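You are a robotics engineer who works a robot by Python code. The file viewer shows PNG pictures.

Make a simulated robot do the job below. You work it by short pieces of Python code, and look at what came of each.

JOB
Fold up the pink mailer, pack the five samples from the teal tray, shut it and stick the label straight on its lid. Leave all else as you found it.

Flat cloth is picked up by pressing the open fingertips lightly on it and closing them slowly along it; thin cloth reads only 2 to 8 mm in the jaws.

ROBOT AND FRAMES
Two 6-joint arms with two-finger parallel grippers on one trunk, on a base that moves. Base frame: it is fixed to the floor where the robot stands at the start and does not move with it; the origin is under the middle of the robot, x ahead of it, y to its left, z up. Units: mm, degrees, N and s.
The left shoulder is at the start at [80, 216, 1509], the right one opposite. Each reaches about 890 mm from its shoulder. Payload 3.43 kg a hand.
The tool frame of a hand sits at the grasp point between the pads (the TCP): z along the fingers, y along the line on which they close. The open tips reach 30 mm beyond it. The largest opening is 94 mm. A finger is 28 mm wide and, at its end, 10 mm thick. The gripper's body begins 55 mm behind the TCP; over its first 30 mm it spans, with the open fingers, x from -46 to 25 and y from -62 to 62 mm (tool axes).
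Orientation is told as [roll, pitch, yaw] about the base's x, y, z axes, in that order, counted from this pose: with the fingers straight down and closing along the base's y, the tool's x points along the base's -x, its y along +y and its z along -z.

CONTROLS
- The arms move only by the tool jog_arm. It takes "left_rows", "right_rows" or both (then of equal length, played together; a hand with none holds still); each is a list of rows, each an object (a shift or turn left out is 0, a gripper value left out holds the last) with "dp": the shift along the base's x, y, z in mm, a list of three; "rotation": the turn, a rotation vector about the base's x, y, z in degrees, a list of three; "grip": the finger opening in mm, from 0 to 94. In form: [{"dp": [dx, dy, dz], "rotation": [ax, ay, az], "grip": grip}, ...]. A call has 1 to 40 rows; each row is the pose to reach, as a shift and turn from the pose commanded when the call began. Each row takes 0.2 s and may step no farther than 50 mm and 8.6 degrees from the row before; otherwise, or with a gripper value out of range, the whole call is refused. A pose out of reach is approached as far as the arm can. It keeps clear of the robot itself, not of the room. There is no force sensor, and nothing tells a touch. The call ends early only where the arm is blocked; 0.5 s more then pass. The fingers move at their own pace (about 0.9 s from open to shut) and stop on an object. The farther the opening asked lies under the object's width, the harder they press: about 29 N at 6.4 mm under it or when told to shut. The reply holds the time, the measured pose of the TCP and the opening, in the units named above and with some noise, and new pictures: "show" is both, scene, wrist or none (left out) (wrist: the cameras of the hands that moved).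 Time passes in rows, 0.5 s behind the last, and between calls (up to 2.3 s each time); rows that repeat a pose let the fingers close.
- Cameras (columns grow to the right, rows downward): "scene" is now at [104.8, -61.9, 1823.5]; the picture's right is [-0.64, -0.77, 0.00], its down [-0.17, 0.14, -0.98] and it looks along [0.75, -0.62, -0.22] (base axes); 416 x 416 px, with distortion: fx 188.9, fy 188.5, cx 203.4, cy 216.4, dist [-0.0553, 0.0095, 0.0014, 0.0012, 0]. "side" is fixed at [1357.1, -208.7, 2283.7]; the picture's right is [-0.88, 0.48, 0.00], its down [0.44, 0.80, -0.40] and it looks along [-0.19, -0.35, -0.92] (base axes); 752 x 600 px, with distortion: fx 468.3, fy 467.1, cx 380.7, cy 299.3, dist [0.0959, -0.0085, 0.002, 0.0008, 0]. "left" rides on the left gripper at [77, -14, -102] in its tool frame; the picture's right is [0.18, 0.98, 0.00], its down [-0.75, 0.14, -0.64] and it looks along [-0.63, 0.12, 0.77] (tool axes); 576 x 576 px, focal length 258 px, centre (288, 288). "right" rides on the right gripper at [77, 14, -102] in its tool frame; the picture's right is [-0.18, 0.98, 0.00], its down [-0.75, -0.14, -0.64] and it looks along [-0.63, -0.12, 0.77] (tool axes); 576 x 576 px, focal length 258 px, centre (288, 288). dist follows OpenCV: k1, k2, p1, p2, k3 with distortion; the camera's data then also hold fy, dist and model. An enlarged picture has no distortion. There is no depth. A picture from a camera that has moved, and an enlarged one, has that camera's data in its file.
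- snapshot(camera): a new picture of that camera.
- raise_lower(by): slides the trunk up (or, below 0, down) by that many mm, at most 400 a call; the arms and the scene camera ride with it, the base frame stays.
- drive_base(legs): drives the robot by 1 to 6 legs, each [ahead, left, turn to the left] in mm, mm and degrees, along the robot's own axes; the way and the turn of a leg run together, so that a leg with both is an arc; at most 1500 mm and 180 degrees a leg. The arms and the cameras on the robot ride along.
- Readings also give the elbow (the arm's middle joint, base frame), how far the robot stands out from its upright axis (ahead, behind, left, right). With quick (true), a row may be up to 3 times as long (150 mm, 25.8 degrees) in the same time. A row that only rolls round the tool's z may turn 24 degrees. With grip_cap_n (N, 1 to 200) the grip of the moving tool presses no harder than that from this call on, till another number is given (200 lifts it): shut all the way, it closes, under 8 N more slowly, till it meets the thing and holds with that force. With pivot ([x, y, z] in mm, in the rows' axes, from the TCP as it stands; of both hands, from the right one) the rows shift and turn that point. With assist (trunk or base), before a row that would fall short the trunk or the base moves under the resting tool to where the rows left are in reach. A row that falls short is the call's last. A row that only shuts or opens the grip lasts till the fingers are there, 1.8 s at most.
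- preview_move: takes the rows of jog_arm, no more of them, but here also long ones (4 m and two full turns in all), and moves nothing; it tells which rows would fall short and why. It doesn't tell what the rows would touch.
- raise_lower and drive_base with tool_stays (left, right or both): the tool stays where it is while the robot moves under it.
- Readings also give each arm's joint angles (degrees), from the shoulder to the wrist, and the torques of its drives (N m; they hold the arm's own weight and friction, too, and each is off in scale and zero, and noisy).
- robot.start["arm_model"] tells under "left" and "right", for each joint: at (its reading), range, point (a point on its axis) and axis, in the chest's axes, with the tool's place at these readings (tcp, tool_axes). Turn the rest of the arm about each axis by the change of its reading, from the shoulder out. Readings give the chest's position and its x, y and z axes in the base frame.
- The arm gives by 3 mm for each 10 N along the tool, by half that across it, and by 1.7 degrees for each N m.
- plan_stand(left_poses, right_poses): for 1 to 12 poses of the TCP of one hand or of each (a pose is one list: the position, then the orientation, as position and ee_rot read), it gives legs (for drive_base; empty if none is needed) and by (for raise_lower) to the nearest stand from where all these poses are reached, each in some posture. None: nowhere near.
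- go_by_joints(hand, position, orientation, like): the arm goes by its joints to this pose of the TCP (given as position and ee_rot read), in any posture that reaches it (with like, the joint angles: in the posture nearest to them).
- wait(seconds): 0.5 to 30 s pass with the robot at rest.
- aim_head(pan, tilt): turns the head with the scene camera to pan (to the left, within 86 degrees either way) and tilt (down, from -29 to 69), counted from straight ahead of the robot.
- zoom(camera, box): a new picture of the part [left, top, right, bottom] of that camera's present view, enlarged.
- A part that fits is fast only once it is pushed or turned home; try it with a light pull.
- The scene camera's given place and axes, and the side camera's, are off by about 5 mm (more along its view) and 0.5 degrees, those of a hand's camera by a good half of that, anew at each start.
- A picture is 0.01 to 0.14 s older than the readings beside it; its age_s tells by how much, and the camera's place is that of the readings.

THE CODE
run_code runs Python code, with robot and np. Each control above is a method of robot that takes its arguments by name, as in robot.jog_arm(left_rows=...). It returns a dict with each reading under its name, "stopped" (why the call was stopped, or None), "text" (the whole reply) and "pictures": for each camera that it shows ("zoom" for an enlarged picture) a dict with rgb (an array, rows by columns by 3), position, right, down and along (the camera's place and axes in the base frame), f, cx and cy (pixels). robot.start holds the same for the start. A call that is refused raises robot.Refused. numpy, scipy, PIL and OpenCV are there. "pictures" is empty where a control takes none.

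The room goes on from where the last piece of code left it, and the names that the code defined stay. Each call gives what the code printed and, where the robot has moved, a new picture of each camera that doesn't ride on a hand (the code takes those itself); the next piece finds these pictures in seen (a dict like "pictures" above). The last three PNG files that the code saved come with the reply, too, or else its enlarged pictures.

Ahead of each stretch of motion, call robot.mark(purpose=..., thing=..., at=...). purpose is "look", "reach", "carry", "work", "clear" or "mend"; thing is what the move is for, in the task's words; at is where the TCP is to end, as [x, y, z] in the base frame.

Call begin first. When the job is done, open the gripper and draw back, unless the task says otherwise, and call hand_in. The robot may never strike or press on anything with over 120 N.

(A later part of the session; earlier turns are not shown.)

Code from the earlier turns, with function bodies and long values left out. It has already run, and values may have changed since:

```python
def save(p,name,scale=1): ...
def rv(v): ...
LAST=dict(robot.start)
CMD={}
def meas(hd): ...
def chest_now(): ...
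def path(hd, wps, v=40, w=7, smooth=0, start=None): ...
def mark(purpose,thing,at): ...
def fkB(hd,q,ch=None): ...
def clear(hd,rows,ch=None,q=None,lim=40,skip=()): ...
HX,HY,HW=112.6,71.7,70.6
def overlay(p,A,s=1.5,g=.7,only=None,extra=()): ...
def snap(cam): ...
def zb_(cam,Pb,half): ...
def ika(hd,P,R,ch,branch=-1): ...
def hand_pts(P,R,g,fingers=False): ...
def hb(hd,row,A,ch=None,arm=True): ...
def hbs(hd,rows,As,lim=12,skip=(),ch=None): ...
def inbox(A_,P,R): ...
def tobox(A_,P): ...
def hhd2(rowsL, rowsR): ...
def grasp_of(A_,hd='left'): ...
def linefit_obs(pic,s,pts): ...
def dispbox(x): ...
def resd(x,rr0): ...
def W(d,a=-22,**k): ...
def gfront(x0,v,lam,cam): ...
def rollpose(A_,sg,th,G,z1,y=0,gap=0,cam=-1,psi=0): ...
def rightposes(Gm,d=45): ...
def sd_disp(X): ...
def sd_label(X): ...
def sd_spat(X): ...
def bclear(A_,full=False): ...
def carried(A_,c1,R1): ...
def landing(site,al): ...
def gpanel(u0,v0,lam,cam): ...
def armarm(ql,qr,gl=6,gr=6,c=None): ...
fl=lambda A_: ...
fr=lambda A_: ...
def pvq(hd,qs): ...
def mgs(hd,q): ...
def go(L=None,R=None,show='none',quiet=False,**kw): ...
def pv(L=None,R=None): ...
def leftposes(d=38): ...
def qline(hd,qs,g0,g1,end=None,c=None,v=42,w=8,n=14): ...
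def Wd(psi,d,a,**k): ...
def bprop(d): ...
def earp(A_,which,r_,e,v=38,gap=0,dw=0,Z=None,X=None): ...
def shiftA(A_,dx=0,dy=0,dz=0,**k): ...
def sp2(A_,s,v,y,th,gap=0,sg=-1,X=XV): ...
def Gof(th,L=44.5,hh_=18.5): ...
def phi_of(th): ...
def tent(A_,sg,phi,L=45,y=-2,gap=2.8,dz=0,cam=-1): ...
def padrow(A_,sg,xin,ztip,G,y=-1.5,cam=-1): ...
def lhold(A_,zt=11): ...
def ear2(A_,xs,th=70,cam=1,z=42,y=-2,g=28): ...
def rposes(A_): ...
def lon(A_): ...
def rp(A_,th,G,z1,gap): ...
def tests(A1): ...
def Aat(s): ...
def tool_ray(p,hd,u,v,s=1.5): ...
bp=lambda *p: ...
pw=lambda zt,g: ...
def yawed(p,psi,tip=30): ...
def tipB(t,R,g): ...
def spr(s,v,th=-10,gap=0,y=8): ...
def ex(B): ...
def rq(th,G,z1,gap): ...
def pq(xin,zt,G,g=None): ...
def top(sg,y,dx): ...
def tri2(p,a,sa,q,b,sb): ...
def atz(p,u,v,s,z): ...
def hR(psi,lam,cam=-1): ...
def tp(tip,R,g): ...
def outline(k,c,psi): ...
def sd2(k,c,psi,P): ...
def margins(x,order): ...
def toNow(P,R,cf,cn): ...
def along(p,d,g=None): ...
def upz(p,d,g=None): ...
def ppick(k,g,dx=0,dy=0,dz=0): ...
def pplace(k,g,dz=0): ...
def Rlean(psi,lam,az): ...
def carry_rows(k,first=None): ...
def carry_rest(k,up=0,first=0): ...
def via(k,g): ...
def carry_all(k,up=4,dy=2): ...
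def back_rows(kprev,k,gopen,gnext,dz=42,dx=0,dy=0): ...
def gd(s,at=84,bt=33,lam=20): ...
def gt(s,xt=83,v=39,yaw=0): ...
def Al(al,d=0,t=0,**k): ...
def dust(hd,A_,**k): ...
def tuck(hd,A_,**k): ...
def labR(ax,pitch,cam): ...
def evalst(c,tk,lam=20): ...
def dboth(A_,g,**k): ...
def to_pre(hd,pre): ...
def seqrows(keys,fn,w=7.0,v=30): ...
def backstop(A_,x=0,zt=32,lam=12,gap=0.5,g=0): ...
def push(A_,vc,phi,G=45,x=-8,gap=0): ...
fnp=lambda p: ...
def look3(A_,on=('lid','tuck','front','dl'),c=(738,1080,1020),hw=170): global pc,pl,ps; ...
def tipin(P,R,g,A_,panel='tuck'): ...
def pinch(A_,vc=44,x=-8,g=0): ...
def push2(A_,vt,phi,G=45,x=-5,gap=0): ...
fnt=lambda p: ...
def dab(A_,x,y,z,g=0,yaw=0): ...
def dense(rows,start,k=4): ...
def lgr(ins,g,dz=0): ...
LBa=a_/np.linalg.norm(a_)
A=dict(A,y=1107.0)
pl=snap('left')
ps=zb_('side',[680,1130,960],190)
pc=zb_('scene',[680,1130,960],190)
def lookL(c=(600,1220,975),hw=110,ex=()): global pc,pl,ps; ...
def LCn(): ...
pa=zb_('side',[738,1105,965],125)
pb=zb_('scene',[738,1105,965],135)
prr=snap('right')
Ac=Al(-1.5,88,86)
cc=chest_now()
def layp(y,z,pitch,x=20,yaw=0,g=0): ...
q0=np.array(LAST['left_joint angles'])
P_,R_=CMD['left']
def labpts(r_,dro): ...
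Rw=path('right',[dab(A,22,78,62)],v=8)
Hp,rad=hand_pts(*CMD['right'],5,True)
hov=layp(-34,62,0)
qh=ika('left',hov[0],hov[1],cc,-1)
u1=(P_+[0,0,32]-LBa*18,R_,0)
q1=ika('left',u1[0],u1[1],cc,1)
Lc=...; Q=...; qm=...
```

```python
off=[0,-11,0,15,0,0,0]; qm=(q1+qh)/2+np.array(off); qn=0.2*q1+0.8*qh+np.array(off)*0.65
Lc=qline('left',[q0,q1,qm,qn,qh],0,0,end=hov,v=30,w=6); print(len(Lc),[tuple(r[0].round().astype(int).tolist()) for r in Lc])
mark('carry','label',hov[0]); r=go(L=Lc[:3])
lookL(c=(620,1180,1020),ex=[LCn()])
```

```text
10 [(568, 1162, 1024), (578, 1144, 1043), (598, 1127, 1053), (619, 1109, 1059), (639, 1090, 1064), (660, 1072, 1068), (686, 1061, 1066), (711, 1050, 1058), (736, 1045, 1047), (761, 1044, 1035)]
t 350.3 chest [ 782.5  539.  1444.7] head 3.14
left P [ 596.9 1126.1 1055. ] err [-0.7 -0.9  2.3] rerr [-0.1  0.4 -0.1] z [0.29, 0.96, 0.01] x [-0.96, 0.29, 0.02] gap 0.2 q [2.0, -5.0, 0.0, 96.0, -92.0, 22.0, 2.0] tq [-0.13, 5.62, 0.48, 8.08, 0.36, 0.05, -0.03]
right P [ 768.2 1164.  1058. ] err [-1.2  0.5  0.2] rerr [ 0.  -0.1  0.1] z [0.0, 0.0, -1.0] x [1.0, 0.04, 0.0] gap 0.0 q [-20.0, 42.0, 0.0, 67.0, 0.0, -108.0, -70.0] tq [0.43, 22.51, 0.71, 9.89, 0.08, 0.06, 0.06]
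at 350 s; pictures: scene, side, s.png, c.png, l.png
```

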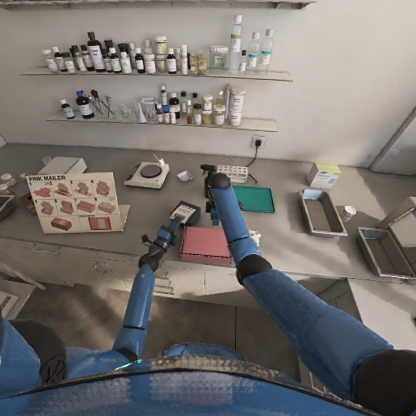

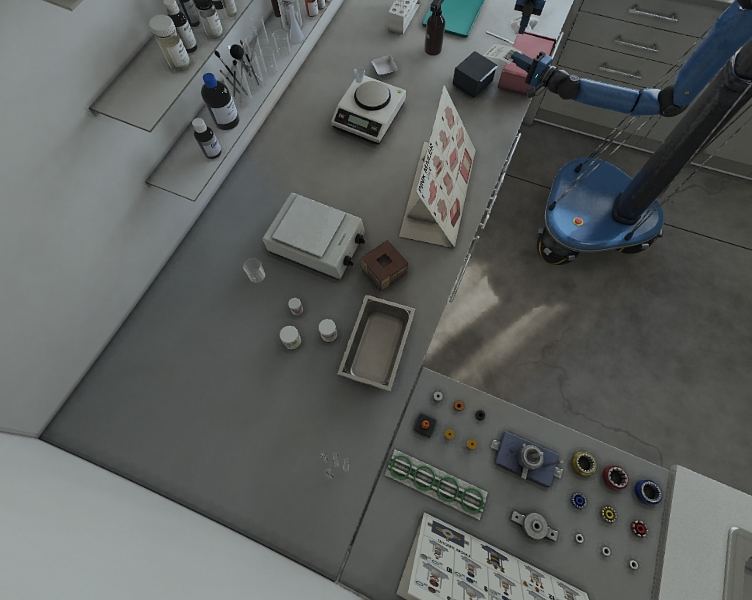

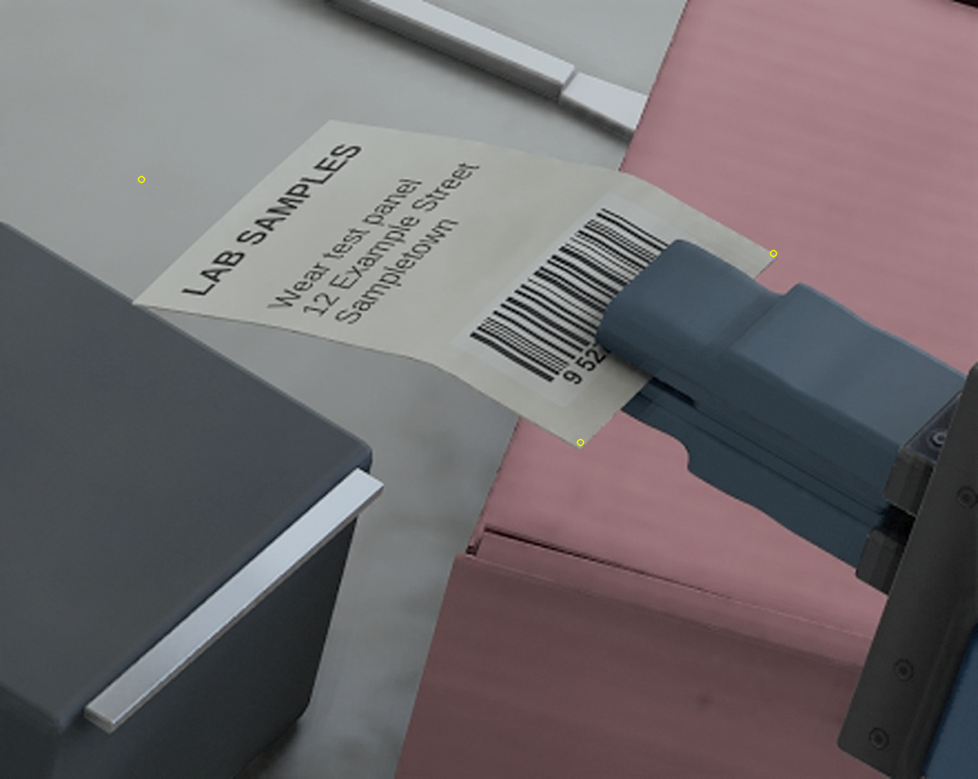

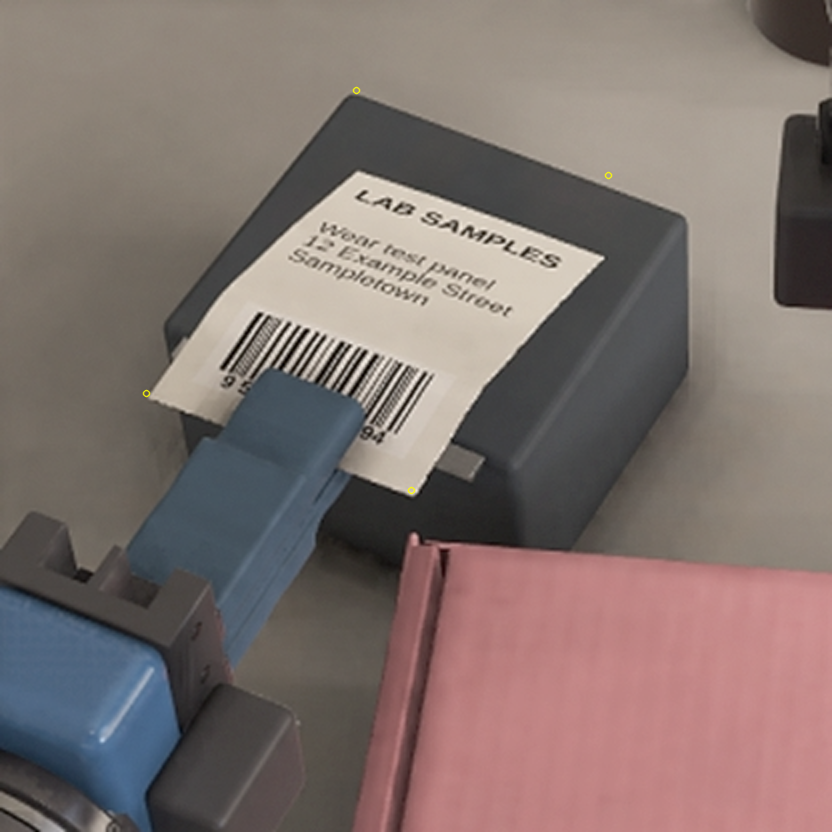

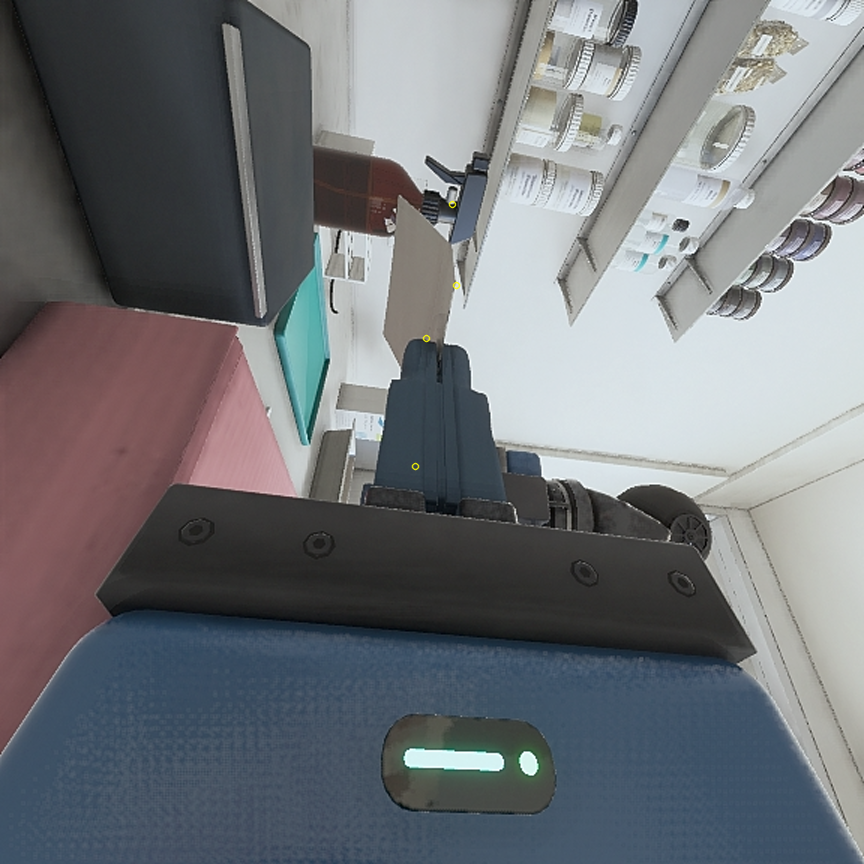

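```python
m=meas('left')
cs={'FL':((581,447),(149,399)),'FR':((777,258),(415,496)),'BR':((331,120),(606,258)),'BL':((131,302),(358,171)),'KL':((427,362),(222,297)),'KR':((645,177),(484,391))}
for k,(a,b) in cs.items():
    X,e=tri2(ps,a,1.3,pc,b,2); print(k,X.round(1),round(e,1),((X-m[0])@m[1]).round(1))
```

```text
FL [ 563.9 1150.3 1054.2] 0.2 [38.7 -1.8 13.4]
FR [ 636.6 1128.9 1052.8] 0.5 [-37.1  -1.6  14.4]
BR [ 668.3 1234.3 1029.8] 0.4 [-36.9 -26.  124.1]
BL [ 594.9 1256.3 1031.6] 0.1 [ 39.7 -25.7 123.6]
KL [ 574.7 1187.4 1054. ] 1.4 [39.3 -2.5 52.1]
KR [ 647.9 1162.6 1054.3] 1.9 [-38.   -0.5  49.9]
at 350 s; pictures: none, as the robot has not moved
```

```python
def labpts2(r_):
    prof=[(0,14),(0,33),(-1,52),(-6.5,70),(-12,88),(-18.5,106),(-25.5,124)]
    return np.array([r_[0]+r_[1]@np.array([x,a,b]) for x in(-37,-18,1,20,39) for a,b in prof])
cc=chest_now(); q0=np.array(LAST['left_joint angles'])
hov=layp(-37,40,0,x=19,yaw=-0.3); qh=ika('left',hov[0],hov[1],cc,-1)
w2=layp(-45,60,0,x=-38,yaw=-4); q2_=ika('left',w2[0],w2[1],cc,-1); print(np.round(q2_),np.round(qh))
qm=np.array([-12,-13,0,102,-90,-3,0.]); print(fkB('left',qm,cc)[0].round(),fkB('left',qm,cc)[1][:,2].round(2))
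Lc2=qline('left',[q0,qm,q2_,qh],0,0,end=hov,v=27,w=6); print(len(Lc2),[tuple(r[0].round().astype(int).tolist()) for r in Lc2])
D=dense(Lc2,(*CMD['left'],0),3)
print([round(float((np.linalg.norm(labpts2(r_)[:,None]-Hp[None],axis=2)-rad).min())) for r_ in D]); print([round(float(labpts2(r_)[:,2].min())) for r_ in D])
Q=clear('left',Lc2); print(Q.round()[:, [0,1,3,4,5,6]].astype(int).tolist()); hbs('left',D,Ac,lim=25); hhd2(Lc2,[(*CMD['right'],0)]); pv(L=Lc2)
```

```text
[-34. -15.   0. 102. -95. -30.   6.] [-45.  -7.   0.  91. -96. -44.   8.]
[ 625. 1079. 1037.] [ 0.1  1.  -0. ]
9 [(604, 1106, 1049), (617, 1087, 1042), (635, 1073, 1034), (655, 1061, 1030), (676, 1049, 1030), (696, 1035, 1032), (717, 1028, 1030), (738, 1035, 1020), (760, 1041, 1013)]
[97, 96, 96, 93, 91, 89, 85, 81, 78, 72, 67, 61, 56, 50, 44, 39, 34, 31, 28, 25, 24, 26, 28, 29, 30, 33, 35]
[1027, 1026, 1024, 1021, 1018, 1015, 1012, 1009, 1005, 1004, 1002, 1001, 1001, 1001, 1001, 1002, 1004, 1005, 1005, 1005, 1005, 1001, 998, 995, 993, 990, 987]
left n 9 ikerr 0.0 jump 10 min [-45. -15.   0.  91. -96. -44.   0.] max [ -3.  -7.   0. 102. -90.  12.   8.] end [-45.  -7.   0.  91. -96. -44.   8.]
  clearances {}
[[-3, -9, 99, -91, 12, 0], [-9, -12, 102, -90, 2, 0], [-15, -14, 102, -90, -7, 0], [-21, -14, 102, -92, -14, 2], [-27, -15, 102, -93, -21, 3], [-33, -15, 102, -95, -27, 5], [-38, -14, 100, -95, -35, 7], [-42, -10, 96, -96, -40, 7], [-45, -7, 91, -96, -44, 8]]
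   left to blank {('sl', 'body'): (7.8, 5), ('pl', 'body'): (9.8, 5), ('efl', 'body'): (8.9, 6), ('front', 'body'): (7.0, 6), ('il', 'body'): (12.0, 6), ('lid', 'body'): (16.0, 6), ('tuck', 'body'): (17.6, 7), ('dl', 'body'): (20.8, 6), ('front', 'fing'): (23.9, 26)}
   L-R {}
  preview: every row is in reach
at 350 s; pictures: scene, side
```

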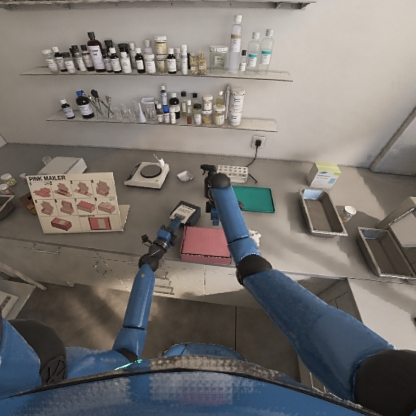

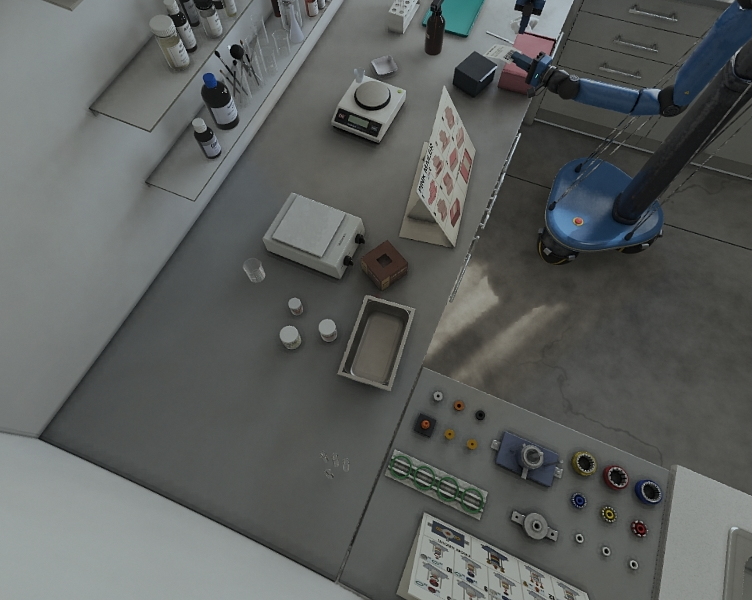

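```python
qm=np.array([-12,-13.5,0,106,-90,-3,0.]); print(fkB('left',qm,cc)[0].round())
Lc2=qline('left',[q0,qm,q2_,qh],0,0,end=hov,v=27,w=6)
D=dense(Lc2,(*CMD['left'],0),3)
cl=min(float((np.linalg.norm(labpts2(r_)[:,None]-Hp[None],axis=2)-rad).min()) for r_ in D); cb=min(min(hb('left',r_,Ac,arm=False).values()) for r_ in D); print(cl,cb)
if cl>12 and cb>14:
    mark('carry','label',hov[0]); r=go(L=Lc2)
    tgt=np.array([inbox(A,[20+a,1+b,HW+1.25-(70-b)*0.026],np.eye(3))[0] for a,b in((-37.7,-57),(37.7,-57),(37.7,57),(-37.7,57))])
    ps=zb_('side',[745,1105,985],125); pc=zb_('scene',[738,1105,985],135); prr=snap('right')
    save(overlay(ps,Ac,1.3,0.7,only=['lid'],extra=[tgt]),'s.png'); save(overlay(pc,Ac,2.2,0.8,only=['lid'],extra=[tgt]),'c.png'); save(overlay(prr,Ac,1.5,0.8,only=['lid'],extra=[tgt]),'r.png')
```

```text
[ 625. 1078. 1070.]
26.073006458100846 23.87790952479417
t 353.1 chest [ 782.4  539.5 1444.7] head 3.14
left P [ 759.9 1040.6 1013.4] err [-0.4 -0.3  0.5] rerr [ 0.1 -0.2  0. ] z [-0.04, 1.0, 0.0] x [-1.0, -0.04, -0.0] gap 0.2 q [-45.0, -7.0, 0.0, 91.0, -96.0, -44.0, 8.0] tq [0.17, 5.34, 0.37, 6.98, -0.54, -0.34, 0.07]
right P [ 768.1 1165.7 1058.4] err [-1.3  2.2  0.6] rerr [ 0.  -0.1  0. ] z [0.0, 0.0, -1.0] x [1.0, 0.04, 0.0] gap 0.0 q [-20.0, 41.0, 0.0, 67.0, 0.0, -108.0, -70.0] tq [0.57, 22.66, 0.53, 9.95, 0.04, 0.05, 0.03]
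at 353 s; pictures: scene, side, s.png, c.png, r.png
```

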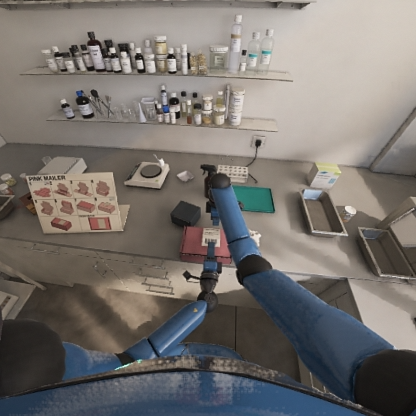

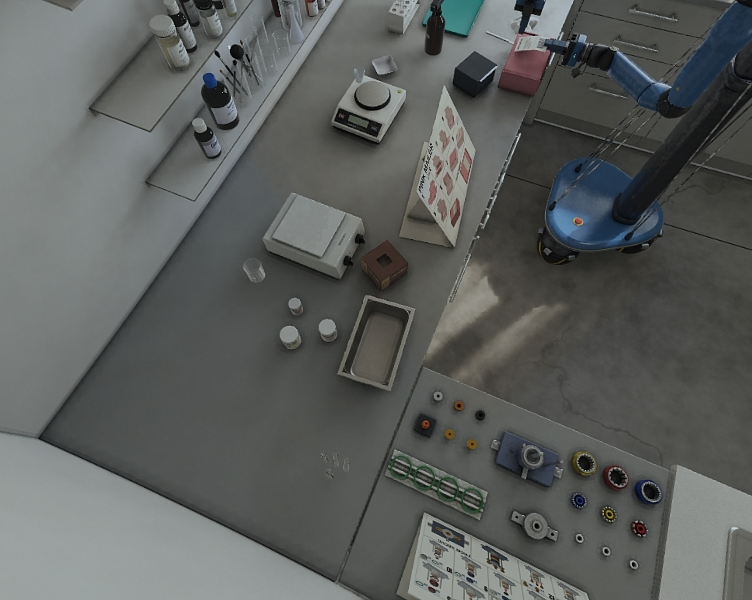

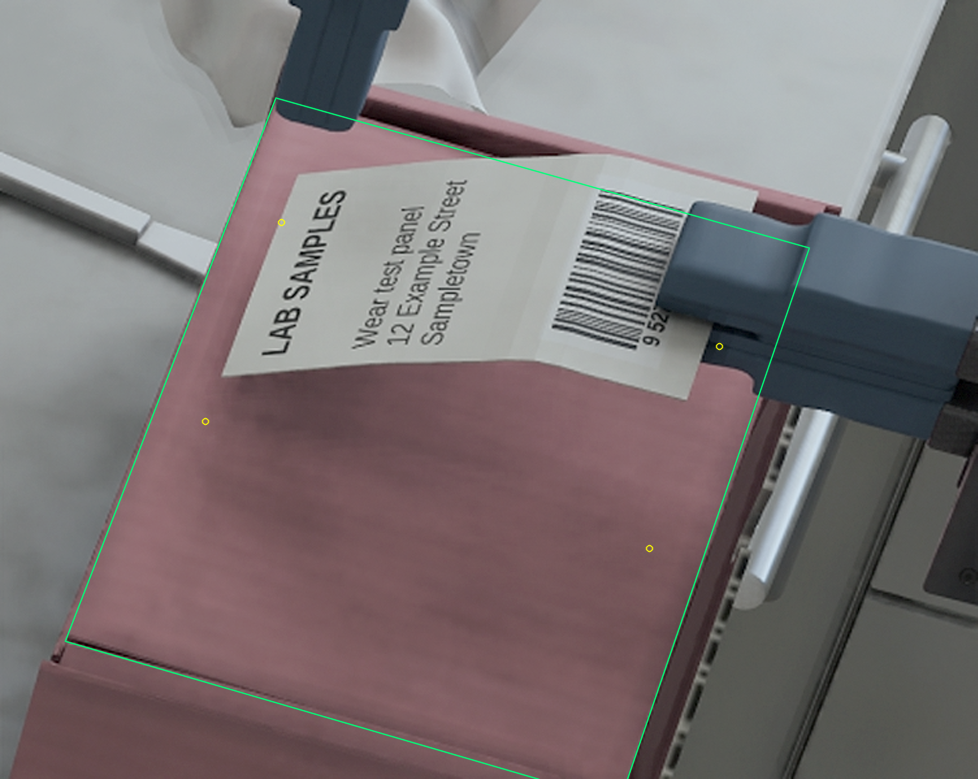

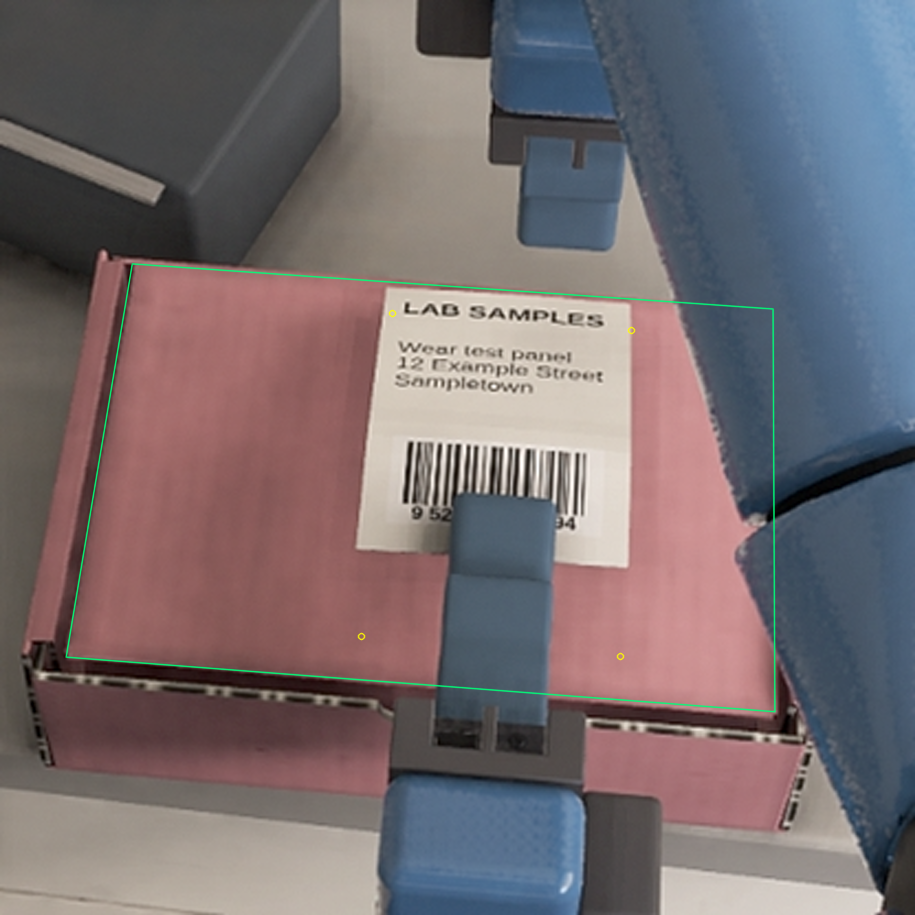

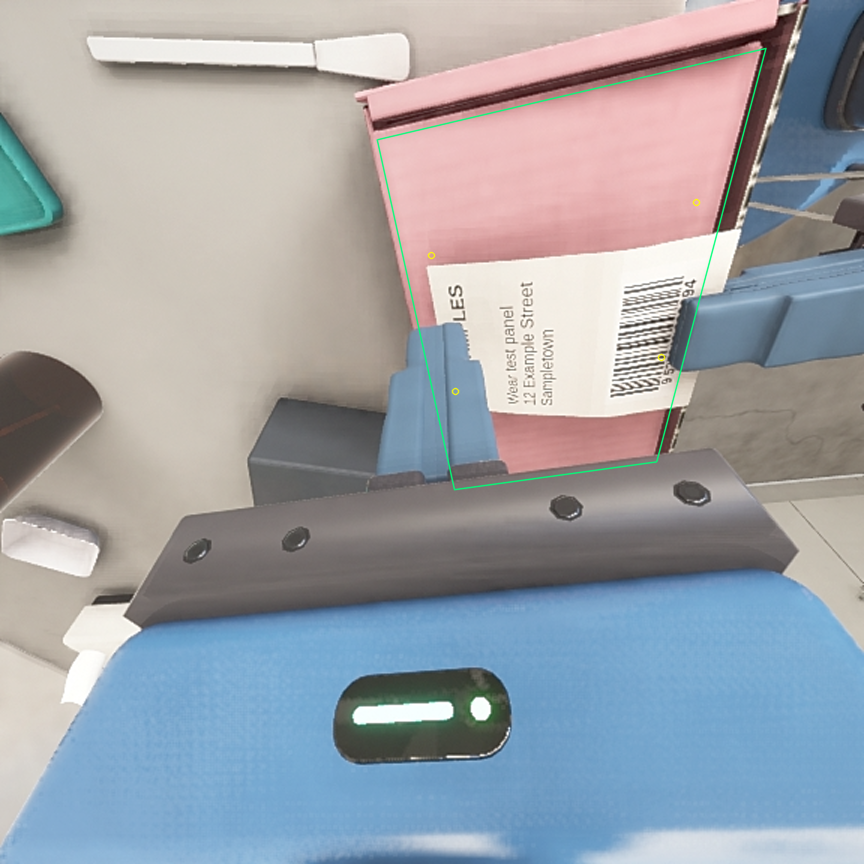

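```python
cs={'FL':((687,400),(356,549)),'FR':((758,190),(629,567)),'BR':((298,175),(632,304)),'BL':((222,376),(386,288)),'lidBL':((66,640),(132,263)),'lidFR':((812,250),(777,714))}
Xs={}
for k,(a,b) in cs.items():
    X,e=tri2(ps,a,1.3,pc,b,2.2); Xs[k]=tobox(A,X); print(k,np.round(Xs[k],1),round(e,1))
ang=lambda v:np.degrees(np.arctan2(v[1],v[0]))
print('front',ang(Xs['FR']-Xs['FL']),'back',ang(Xs['BR']-Xs['BL']),'left',ang(Xs['BL']-Xs['FL'])-90,'right',ang(Xs['BR']-Xs['FR'])-90)
# same-camera check on level lines
def lv(p,s,a,b,z): return ang(atz(p,*b,s,z)-atz(p,*a,s,z))
print('scene: lid front',lv(pc,2.2,(67,658),(777,714),969.5),'label front',lv(pc,2.2,(356,549),(629,567),1012),'label back',lv(pc,2.2,(386,288),(632,304),988))
print('side: lid back',lv(ps,1.3,(64,636),(272,102),973),'label back',lv(ps,1.3,(222,376),(298,175),988),'label front',lv(ps,1.3,(687,400),(758,190),1012))
```

```text
FL [-19.4 -52.4 111.1] 0.0
FR [ 57.1 -51.9 111.8] 0.1
BR [57.  57.4 85.8] 0.4
BL [-19.6  56.9  86.1] 0.1
lidBL [-102.4   70.7   70.9] 0.1
lidFR [103.2 -69.8  66.2] 0.5
front 0.37262931810333166 back 0.36901061052968165 left 0.11687565693949864 right 0.06450608599001839
scene: lid front 2.2939634838922185 label front 2.997042580283686 label back 2.8400211487846785
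side: lid back 2.333824667080579 label back 2.643705714915465 label front 2.8107142417351425
at 353 s; pictures: none, as the robot has not moved
```

```python
Ll=[layp(y,z,p,x=20.2,yaw=-0.65) for y,z,p in ((-36.7,32,0),(-36.7,25,1),(-37.5,19,5),(-38.7,13.5,9),(-39.3,10,12))]
hbs('left',Ll,Ac,lim=10); clear('left',Ll)
mark('carry','label',Ll[-1][0]); r=go(L=Ll)
def lookB():
    global ps,pc,prr,pl
    ps=zb_('side',[745,1105,985],125); pc=zb_('scene',[738,1105,985],135); prr=snap('right'); pl=snap('left')
    save(overlay(ps,None,1.3,0.7,extra=[tgt]),'s.png'); save(overlay(pc,None,2.2,0.8,extra=[tgt]),'c.png'); save(overlay(pl,None,1.5,0.8),'l.png')
lookB()
```

```text
left to blank {('front', 'fing'): (1.6, 4), ('lid', 'fing'): (1.6, 4), ('tuck', 'fing'): (3.4, 4)}
left n 5 ikerr 0.0 jump 8 min [-45.  -7.   0.  89. -97. -44.  -9.] max [-45.  -6.   0.  95. -75. -43.  10.] end [-45.  -7.   0.  95. -75. -44.  -9.]
  clearances {}
t 354.4 chest [ 782.   539.2 1444.7] head 3.15
left P [ 761.5 1039.9  990.1] err [0.1 0.6 1. ] rerr [ 0.1 -0.2 -0. ] z [-0.03, 0.98, -0.21] x [-1.0, -0.03, -0.0] gap 0.2 q [-44.0, -7.0, 0.0, 95.0, -75.0, -44.0, -10.0] tq [0.04, 5.6, 0.22, 8.03, -0.59, 0.09, 0.06]
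right P [ 767.8 1165.4 1058.4] err [-1.6  2.   0.6] rerr [ 0.  -0.1  0.1] z [0.0, 0.0, -1.0] x [1.0, 0.04, 0.0] gap 0.0 q [-20.0, 41.0, 0.0, 67.0, 0.0, -108.0, -70.0] tq [0.35, 23.23, 0.53, 9.67, 0.01, 0.06, 0.05]
at 354 s; pictures: scene, side, s.png, c.png, l.png
```

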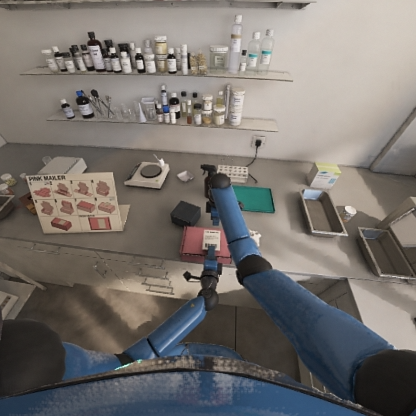

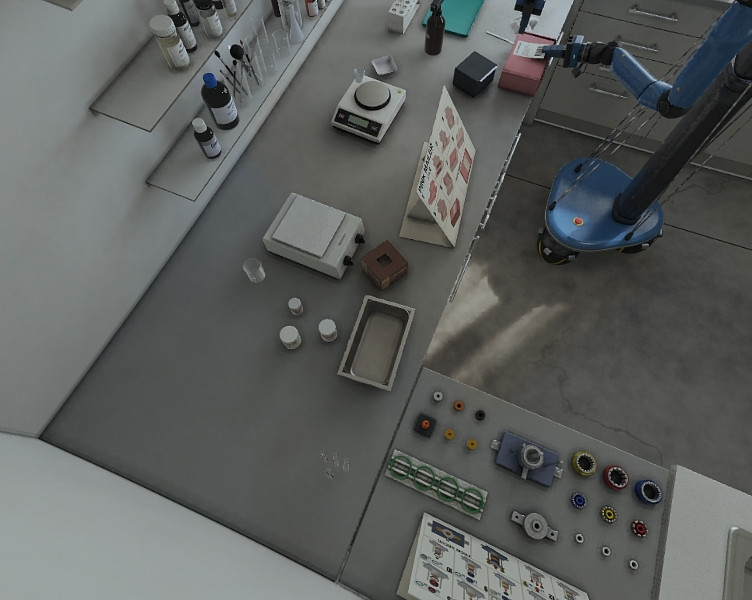

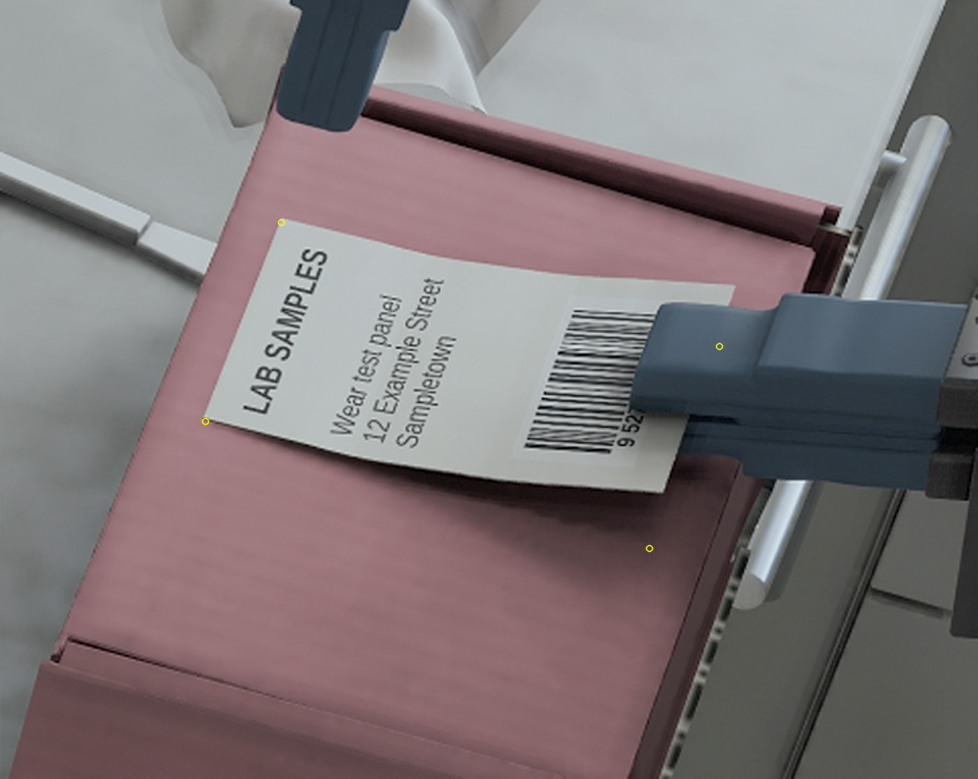

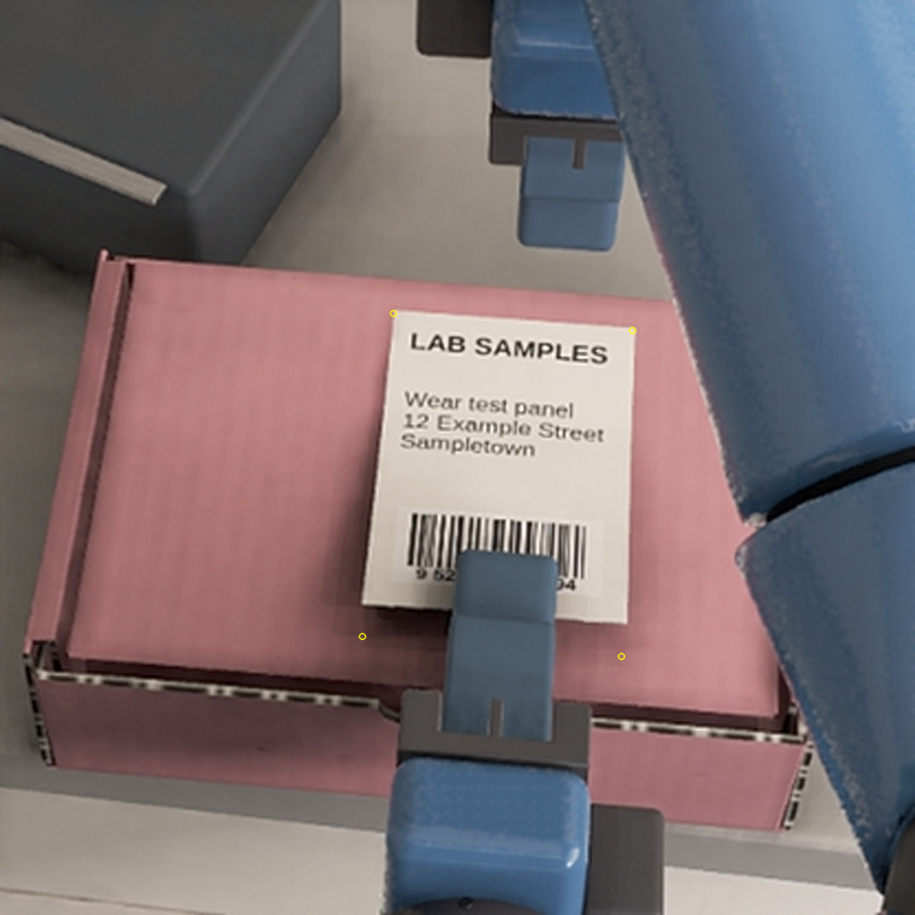

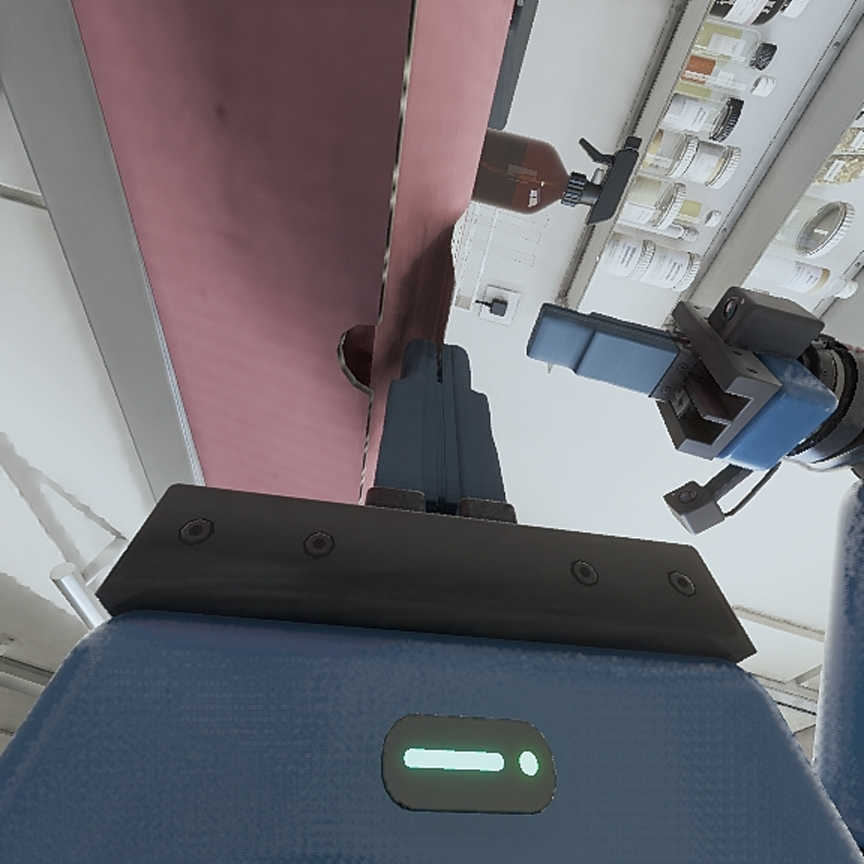

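```python
Rp=path('right',[dab(A,21,40,18),dab(A,21,39,4,0)],v=22,smooth=0.3)+[dab(A,21,39,-1.5),dab(A,21,39,-4.3)]
clear('right',Rp); hhd2([(*CMD['left'],0)],Rp)
mark('work','label',Rp[-1][0]); r=go(R=Rp)
lookB()
```

```text
right n 5 ikerr 0.0 jump 3 min [ -21.   37.    0.   64.    0. -107.  -69.] max [ -20.   40.    0.   67.    0. -101.  -68.] end [ -21.   37.    0.   64.    0. -101.  -68.]
  clearances {}
   L-R {}
t 355.7 chest [ 782.3  536.1 1443.6] head 3.15
left P [ 761.6 1040.   990.4] err [0.2 0.7 1.3] rerr [ 0.2 -0.1 -0.1] z [-0.03, 0.98, -0.2] x [-1.0, -0.03, -0.0] gap 0.2 q [-44.0, -7.0, 0.0, 95.0, -75.0, -44.0, -10.0] tq [0.05, 4.82, 0.41, 7.81, -0.62, 0.2, 0.04]
right P [ 755.4 1147.8 1003.6] err [-0.6  0.9  5.1] rerr [ 0.1 -0.1  0. ] z [0.0, 0.0, -1.0] x [1.0, 0.04, 0.0] gap 0.0 q [-22.0, 38.0, 0.0, 64.0, 0.0, -102.0, -68.0] tq [1.03, 16.79, 0.63, 6.1, -0.22, 0.55, 0.03]
at 356 s; pictures: scene, side, s.png, c.png, l.png
```

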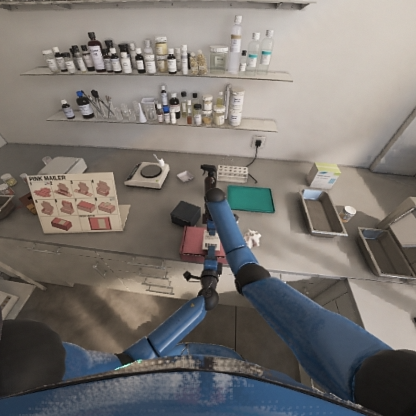

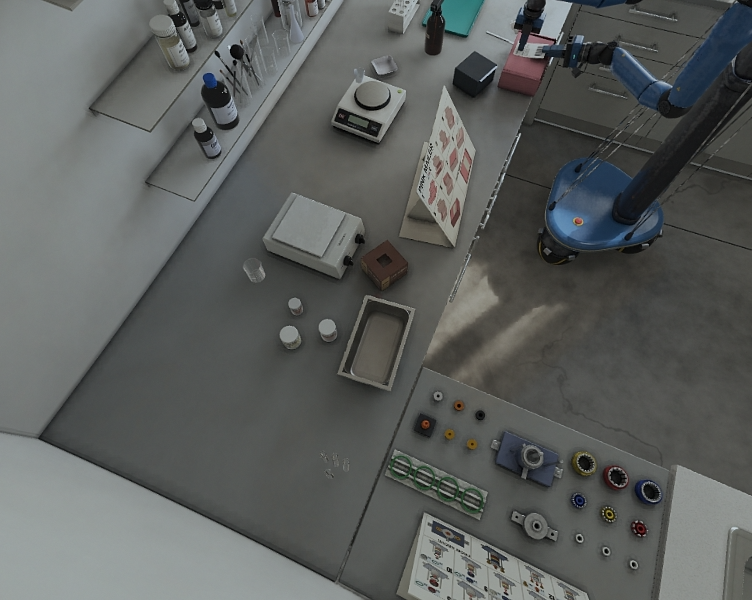

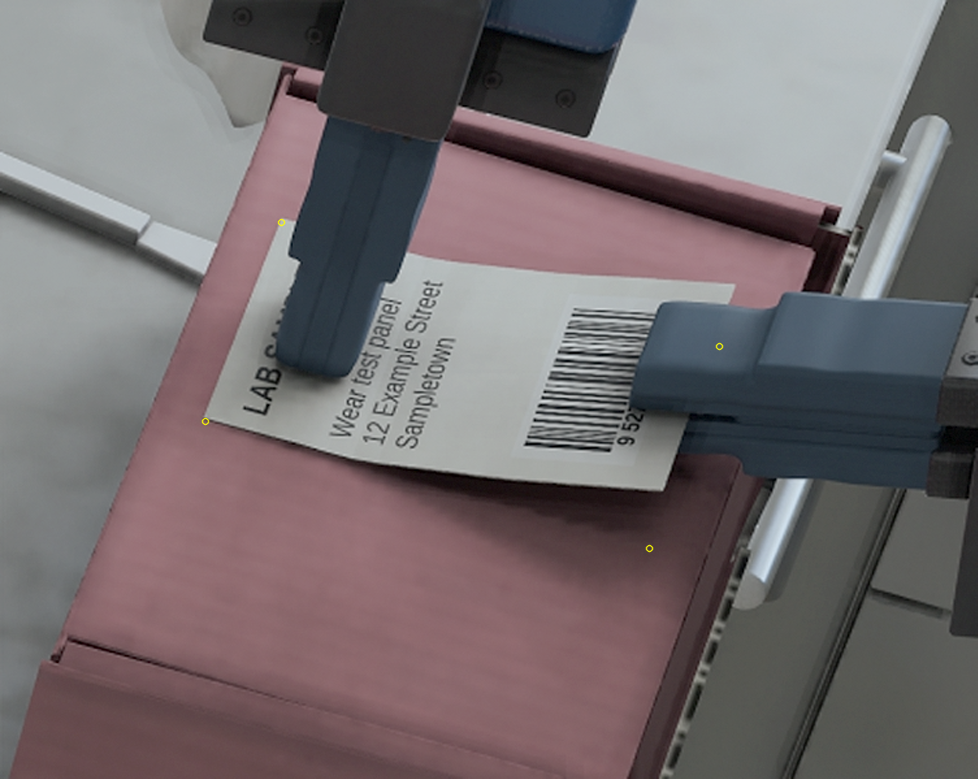

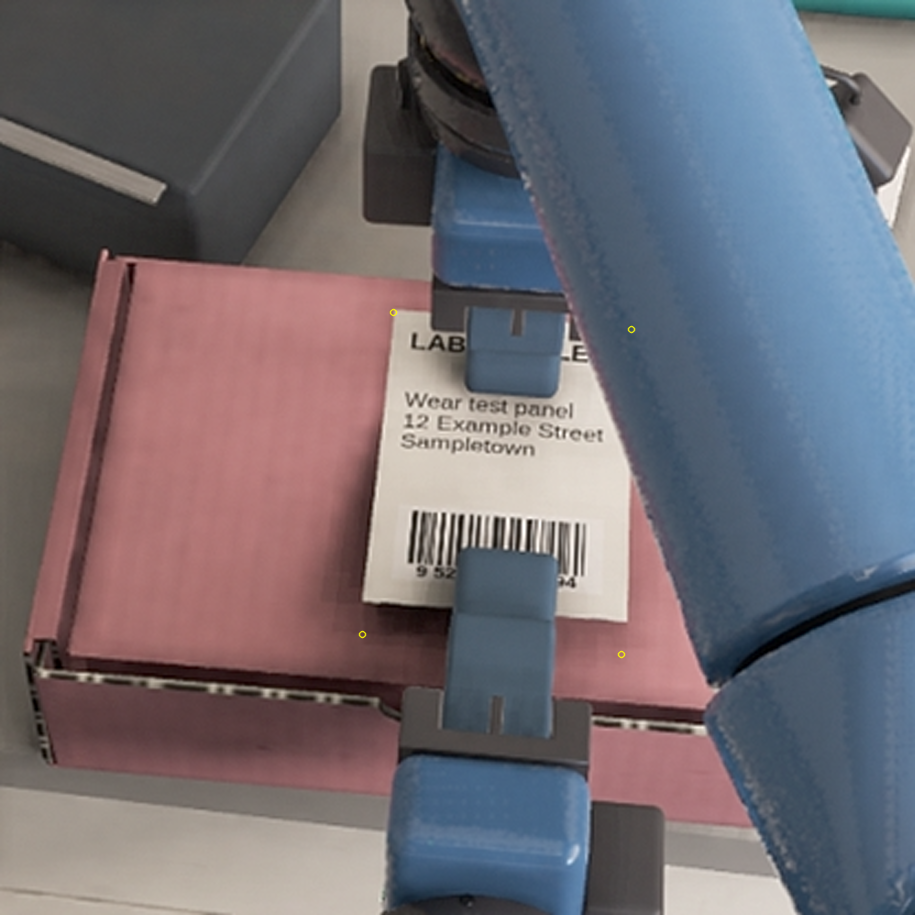

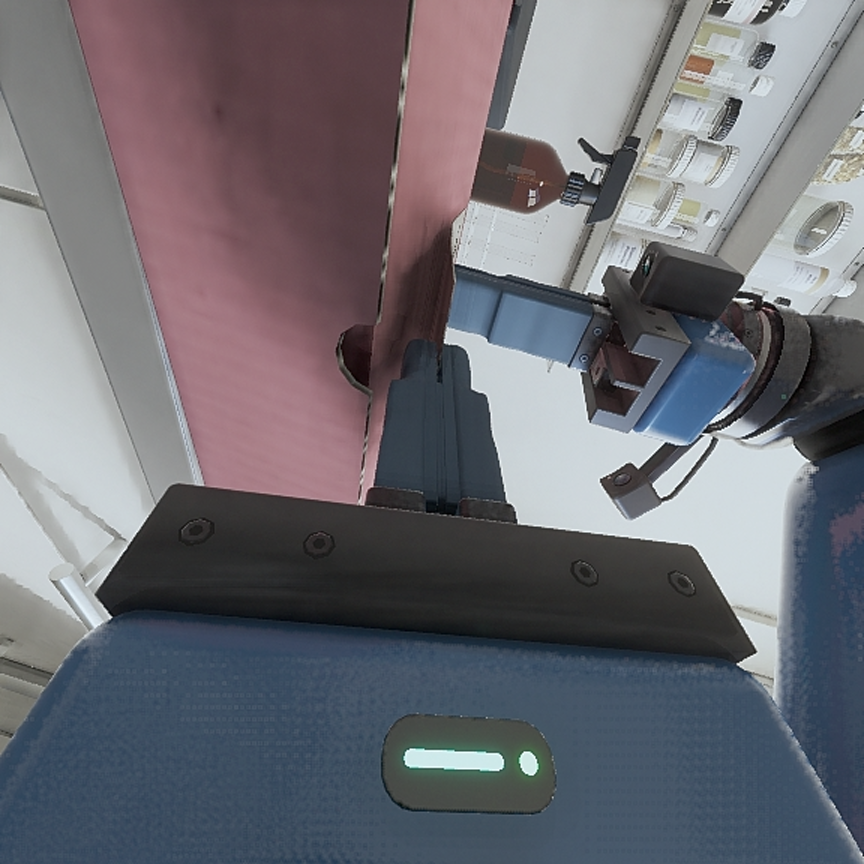

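```python
P_,R_=CMD['left']; z_=R_[:,2]
Lr=[(P_,R_,6),(P_-z_*8+[0,0,0.5],R_,6),(P_-z_*24+[0,0,1],R_,6)]
Lr+=path('left',[(P_-z_*55+[-4,0,4],R_,10),(P_-z_*110+[-45,0,22],rv([0,0,4])@R_,60)],v=32,smooth=0.4,start=Lr[-1])
Q=clear('left',Lr); hbs('left',Lr,Ac,lim=10)
if pv(L=Lr):
    mark('clear','label',Lr[-1][0]); r=go(L=Lr); lookB()
```

```text
left n 7 ikerr 0.0 jump 4 min [-57. -22.   0.  95. -75. -62. -11.] max [-44.  -7.   0. 115. -74. -44. -10.] end [-57. -22.   0. 115. -74. -62. -11.]
  clearances {}
   left to blank {('front', 'fing'): (1.4, 0), ('lid', 'fing'): (1.3, 0), ('tuck', 'fing'): (3.2, 0)}
  preview: every row is in reach
t 358.4 chest [ 782.3  535.8 1443.4] head 3.15
left P [ 718.2  930.6 1035.4] err [-1.5 -1.2  1.4] rerr [ 0.1 -0.1 -0.4] z [-0.09, 0.97, -0.21] x [-1.0, -0.09, -0.0] gap 60.4 q [-57.0, -22.0, 0.0, 116.0, -74.0, -61.0, -10.0] tq [0.42, 2.18, 0.33, 7.34, -0.79, 0.2, 0.04]
right P [ 755.5 1147.9 1003.6] err [-0.6  1.   5.1] rerr [ 0.2 -0.1  0.1] z [0.0, 0.0, -1.0] x [1.0, 0.04, 0.0] gap 0.0 q [-22.0, 38.0, 0.0, 64.0, 0.0, -102.0, -68.0] tq [0.87, 16.47, 0.69, 5.84, -0.07, 0.45, 0.05]
at 358 s; pictures: scene, side, s.png, c.png, l.png
```

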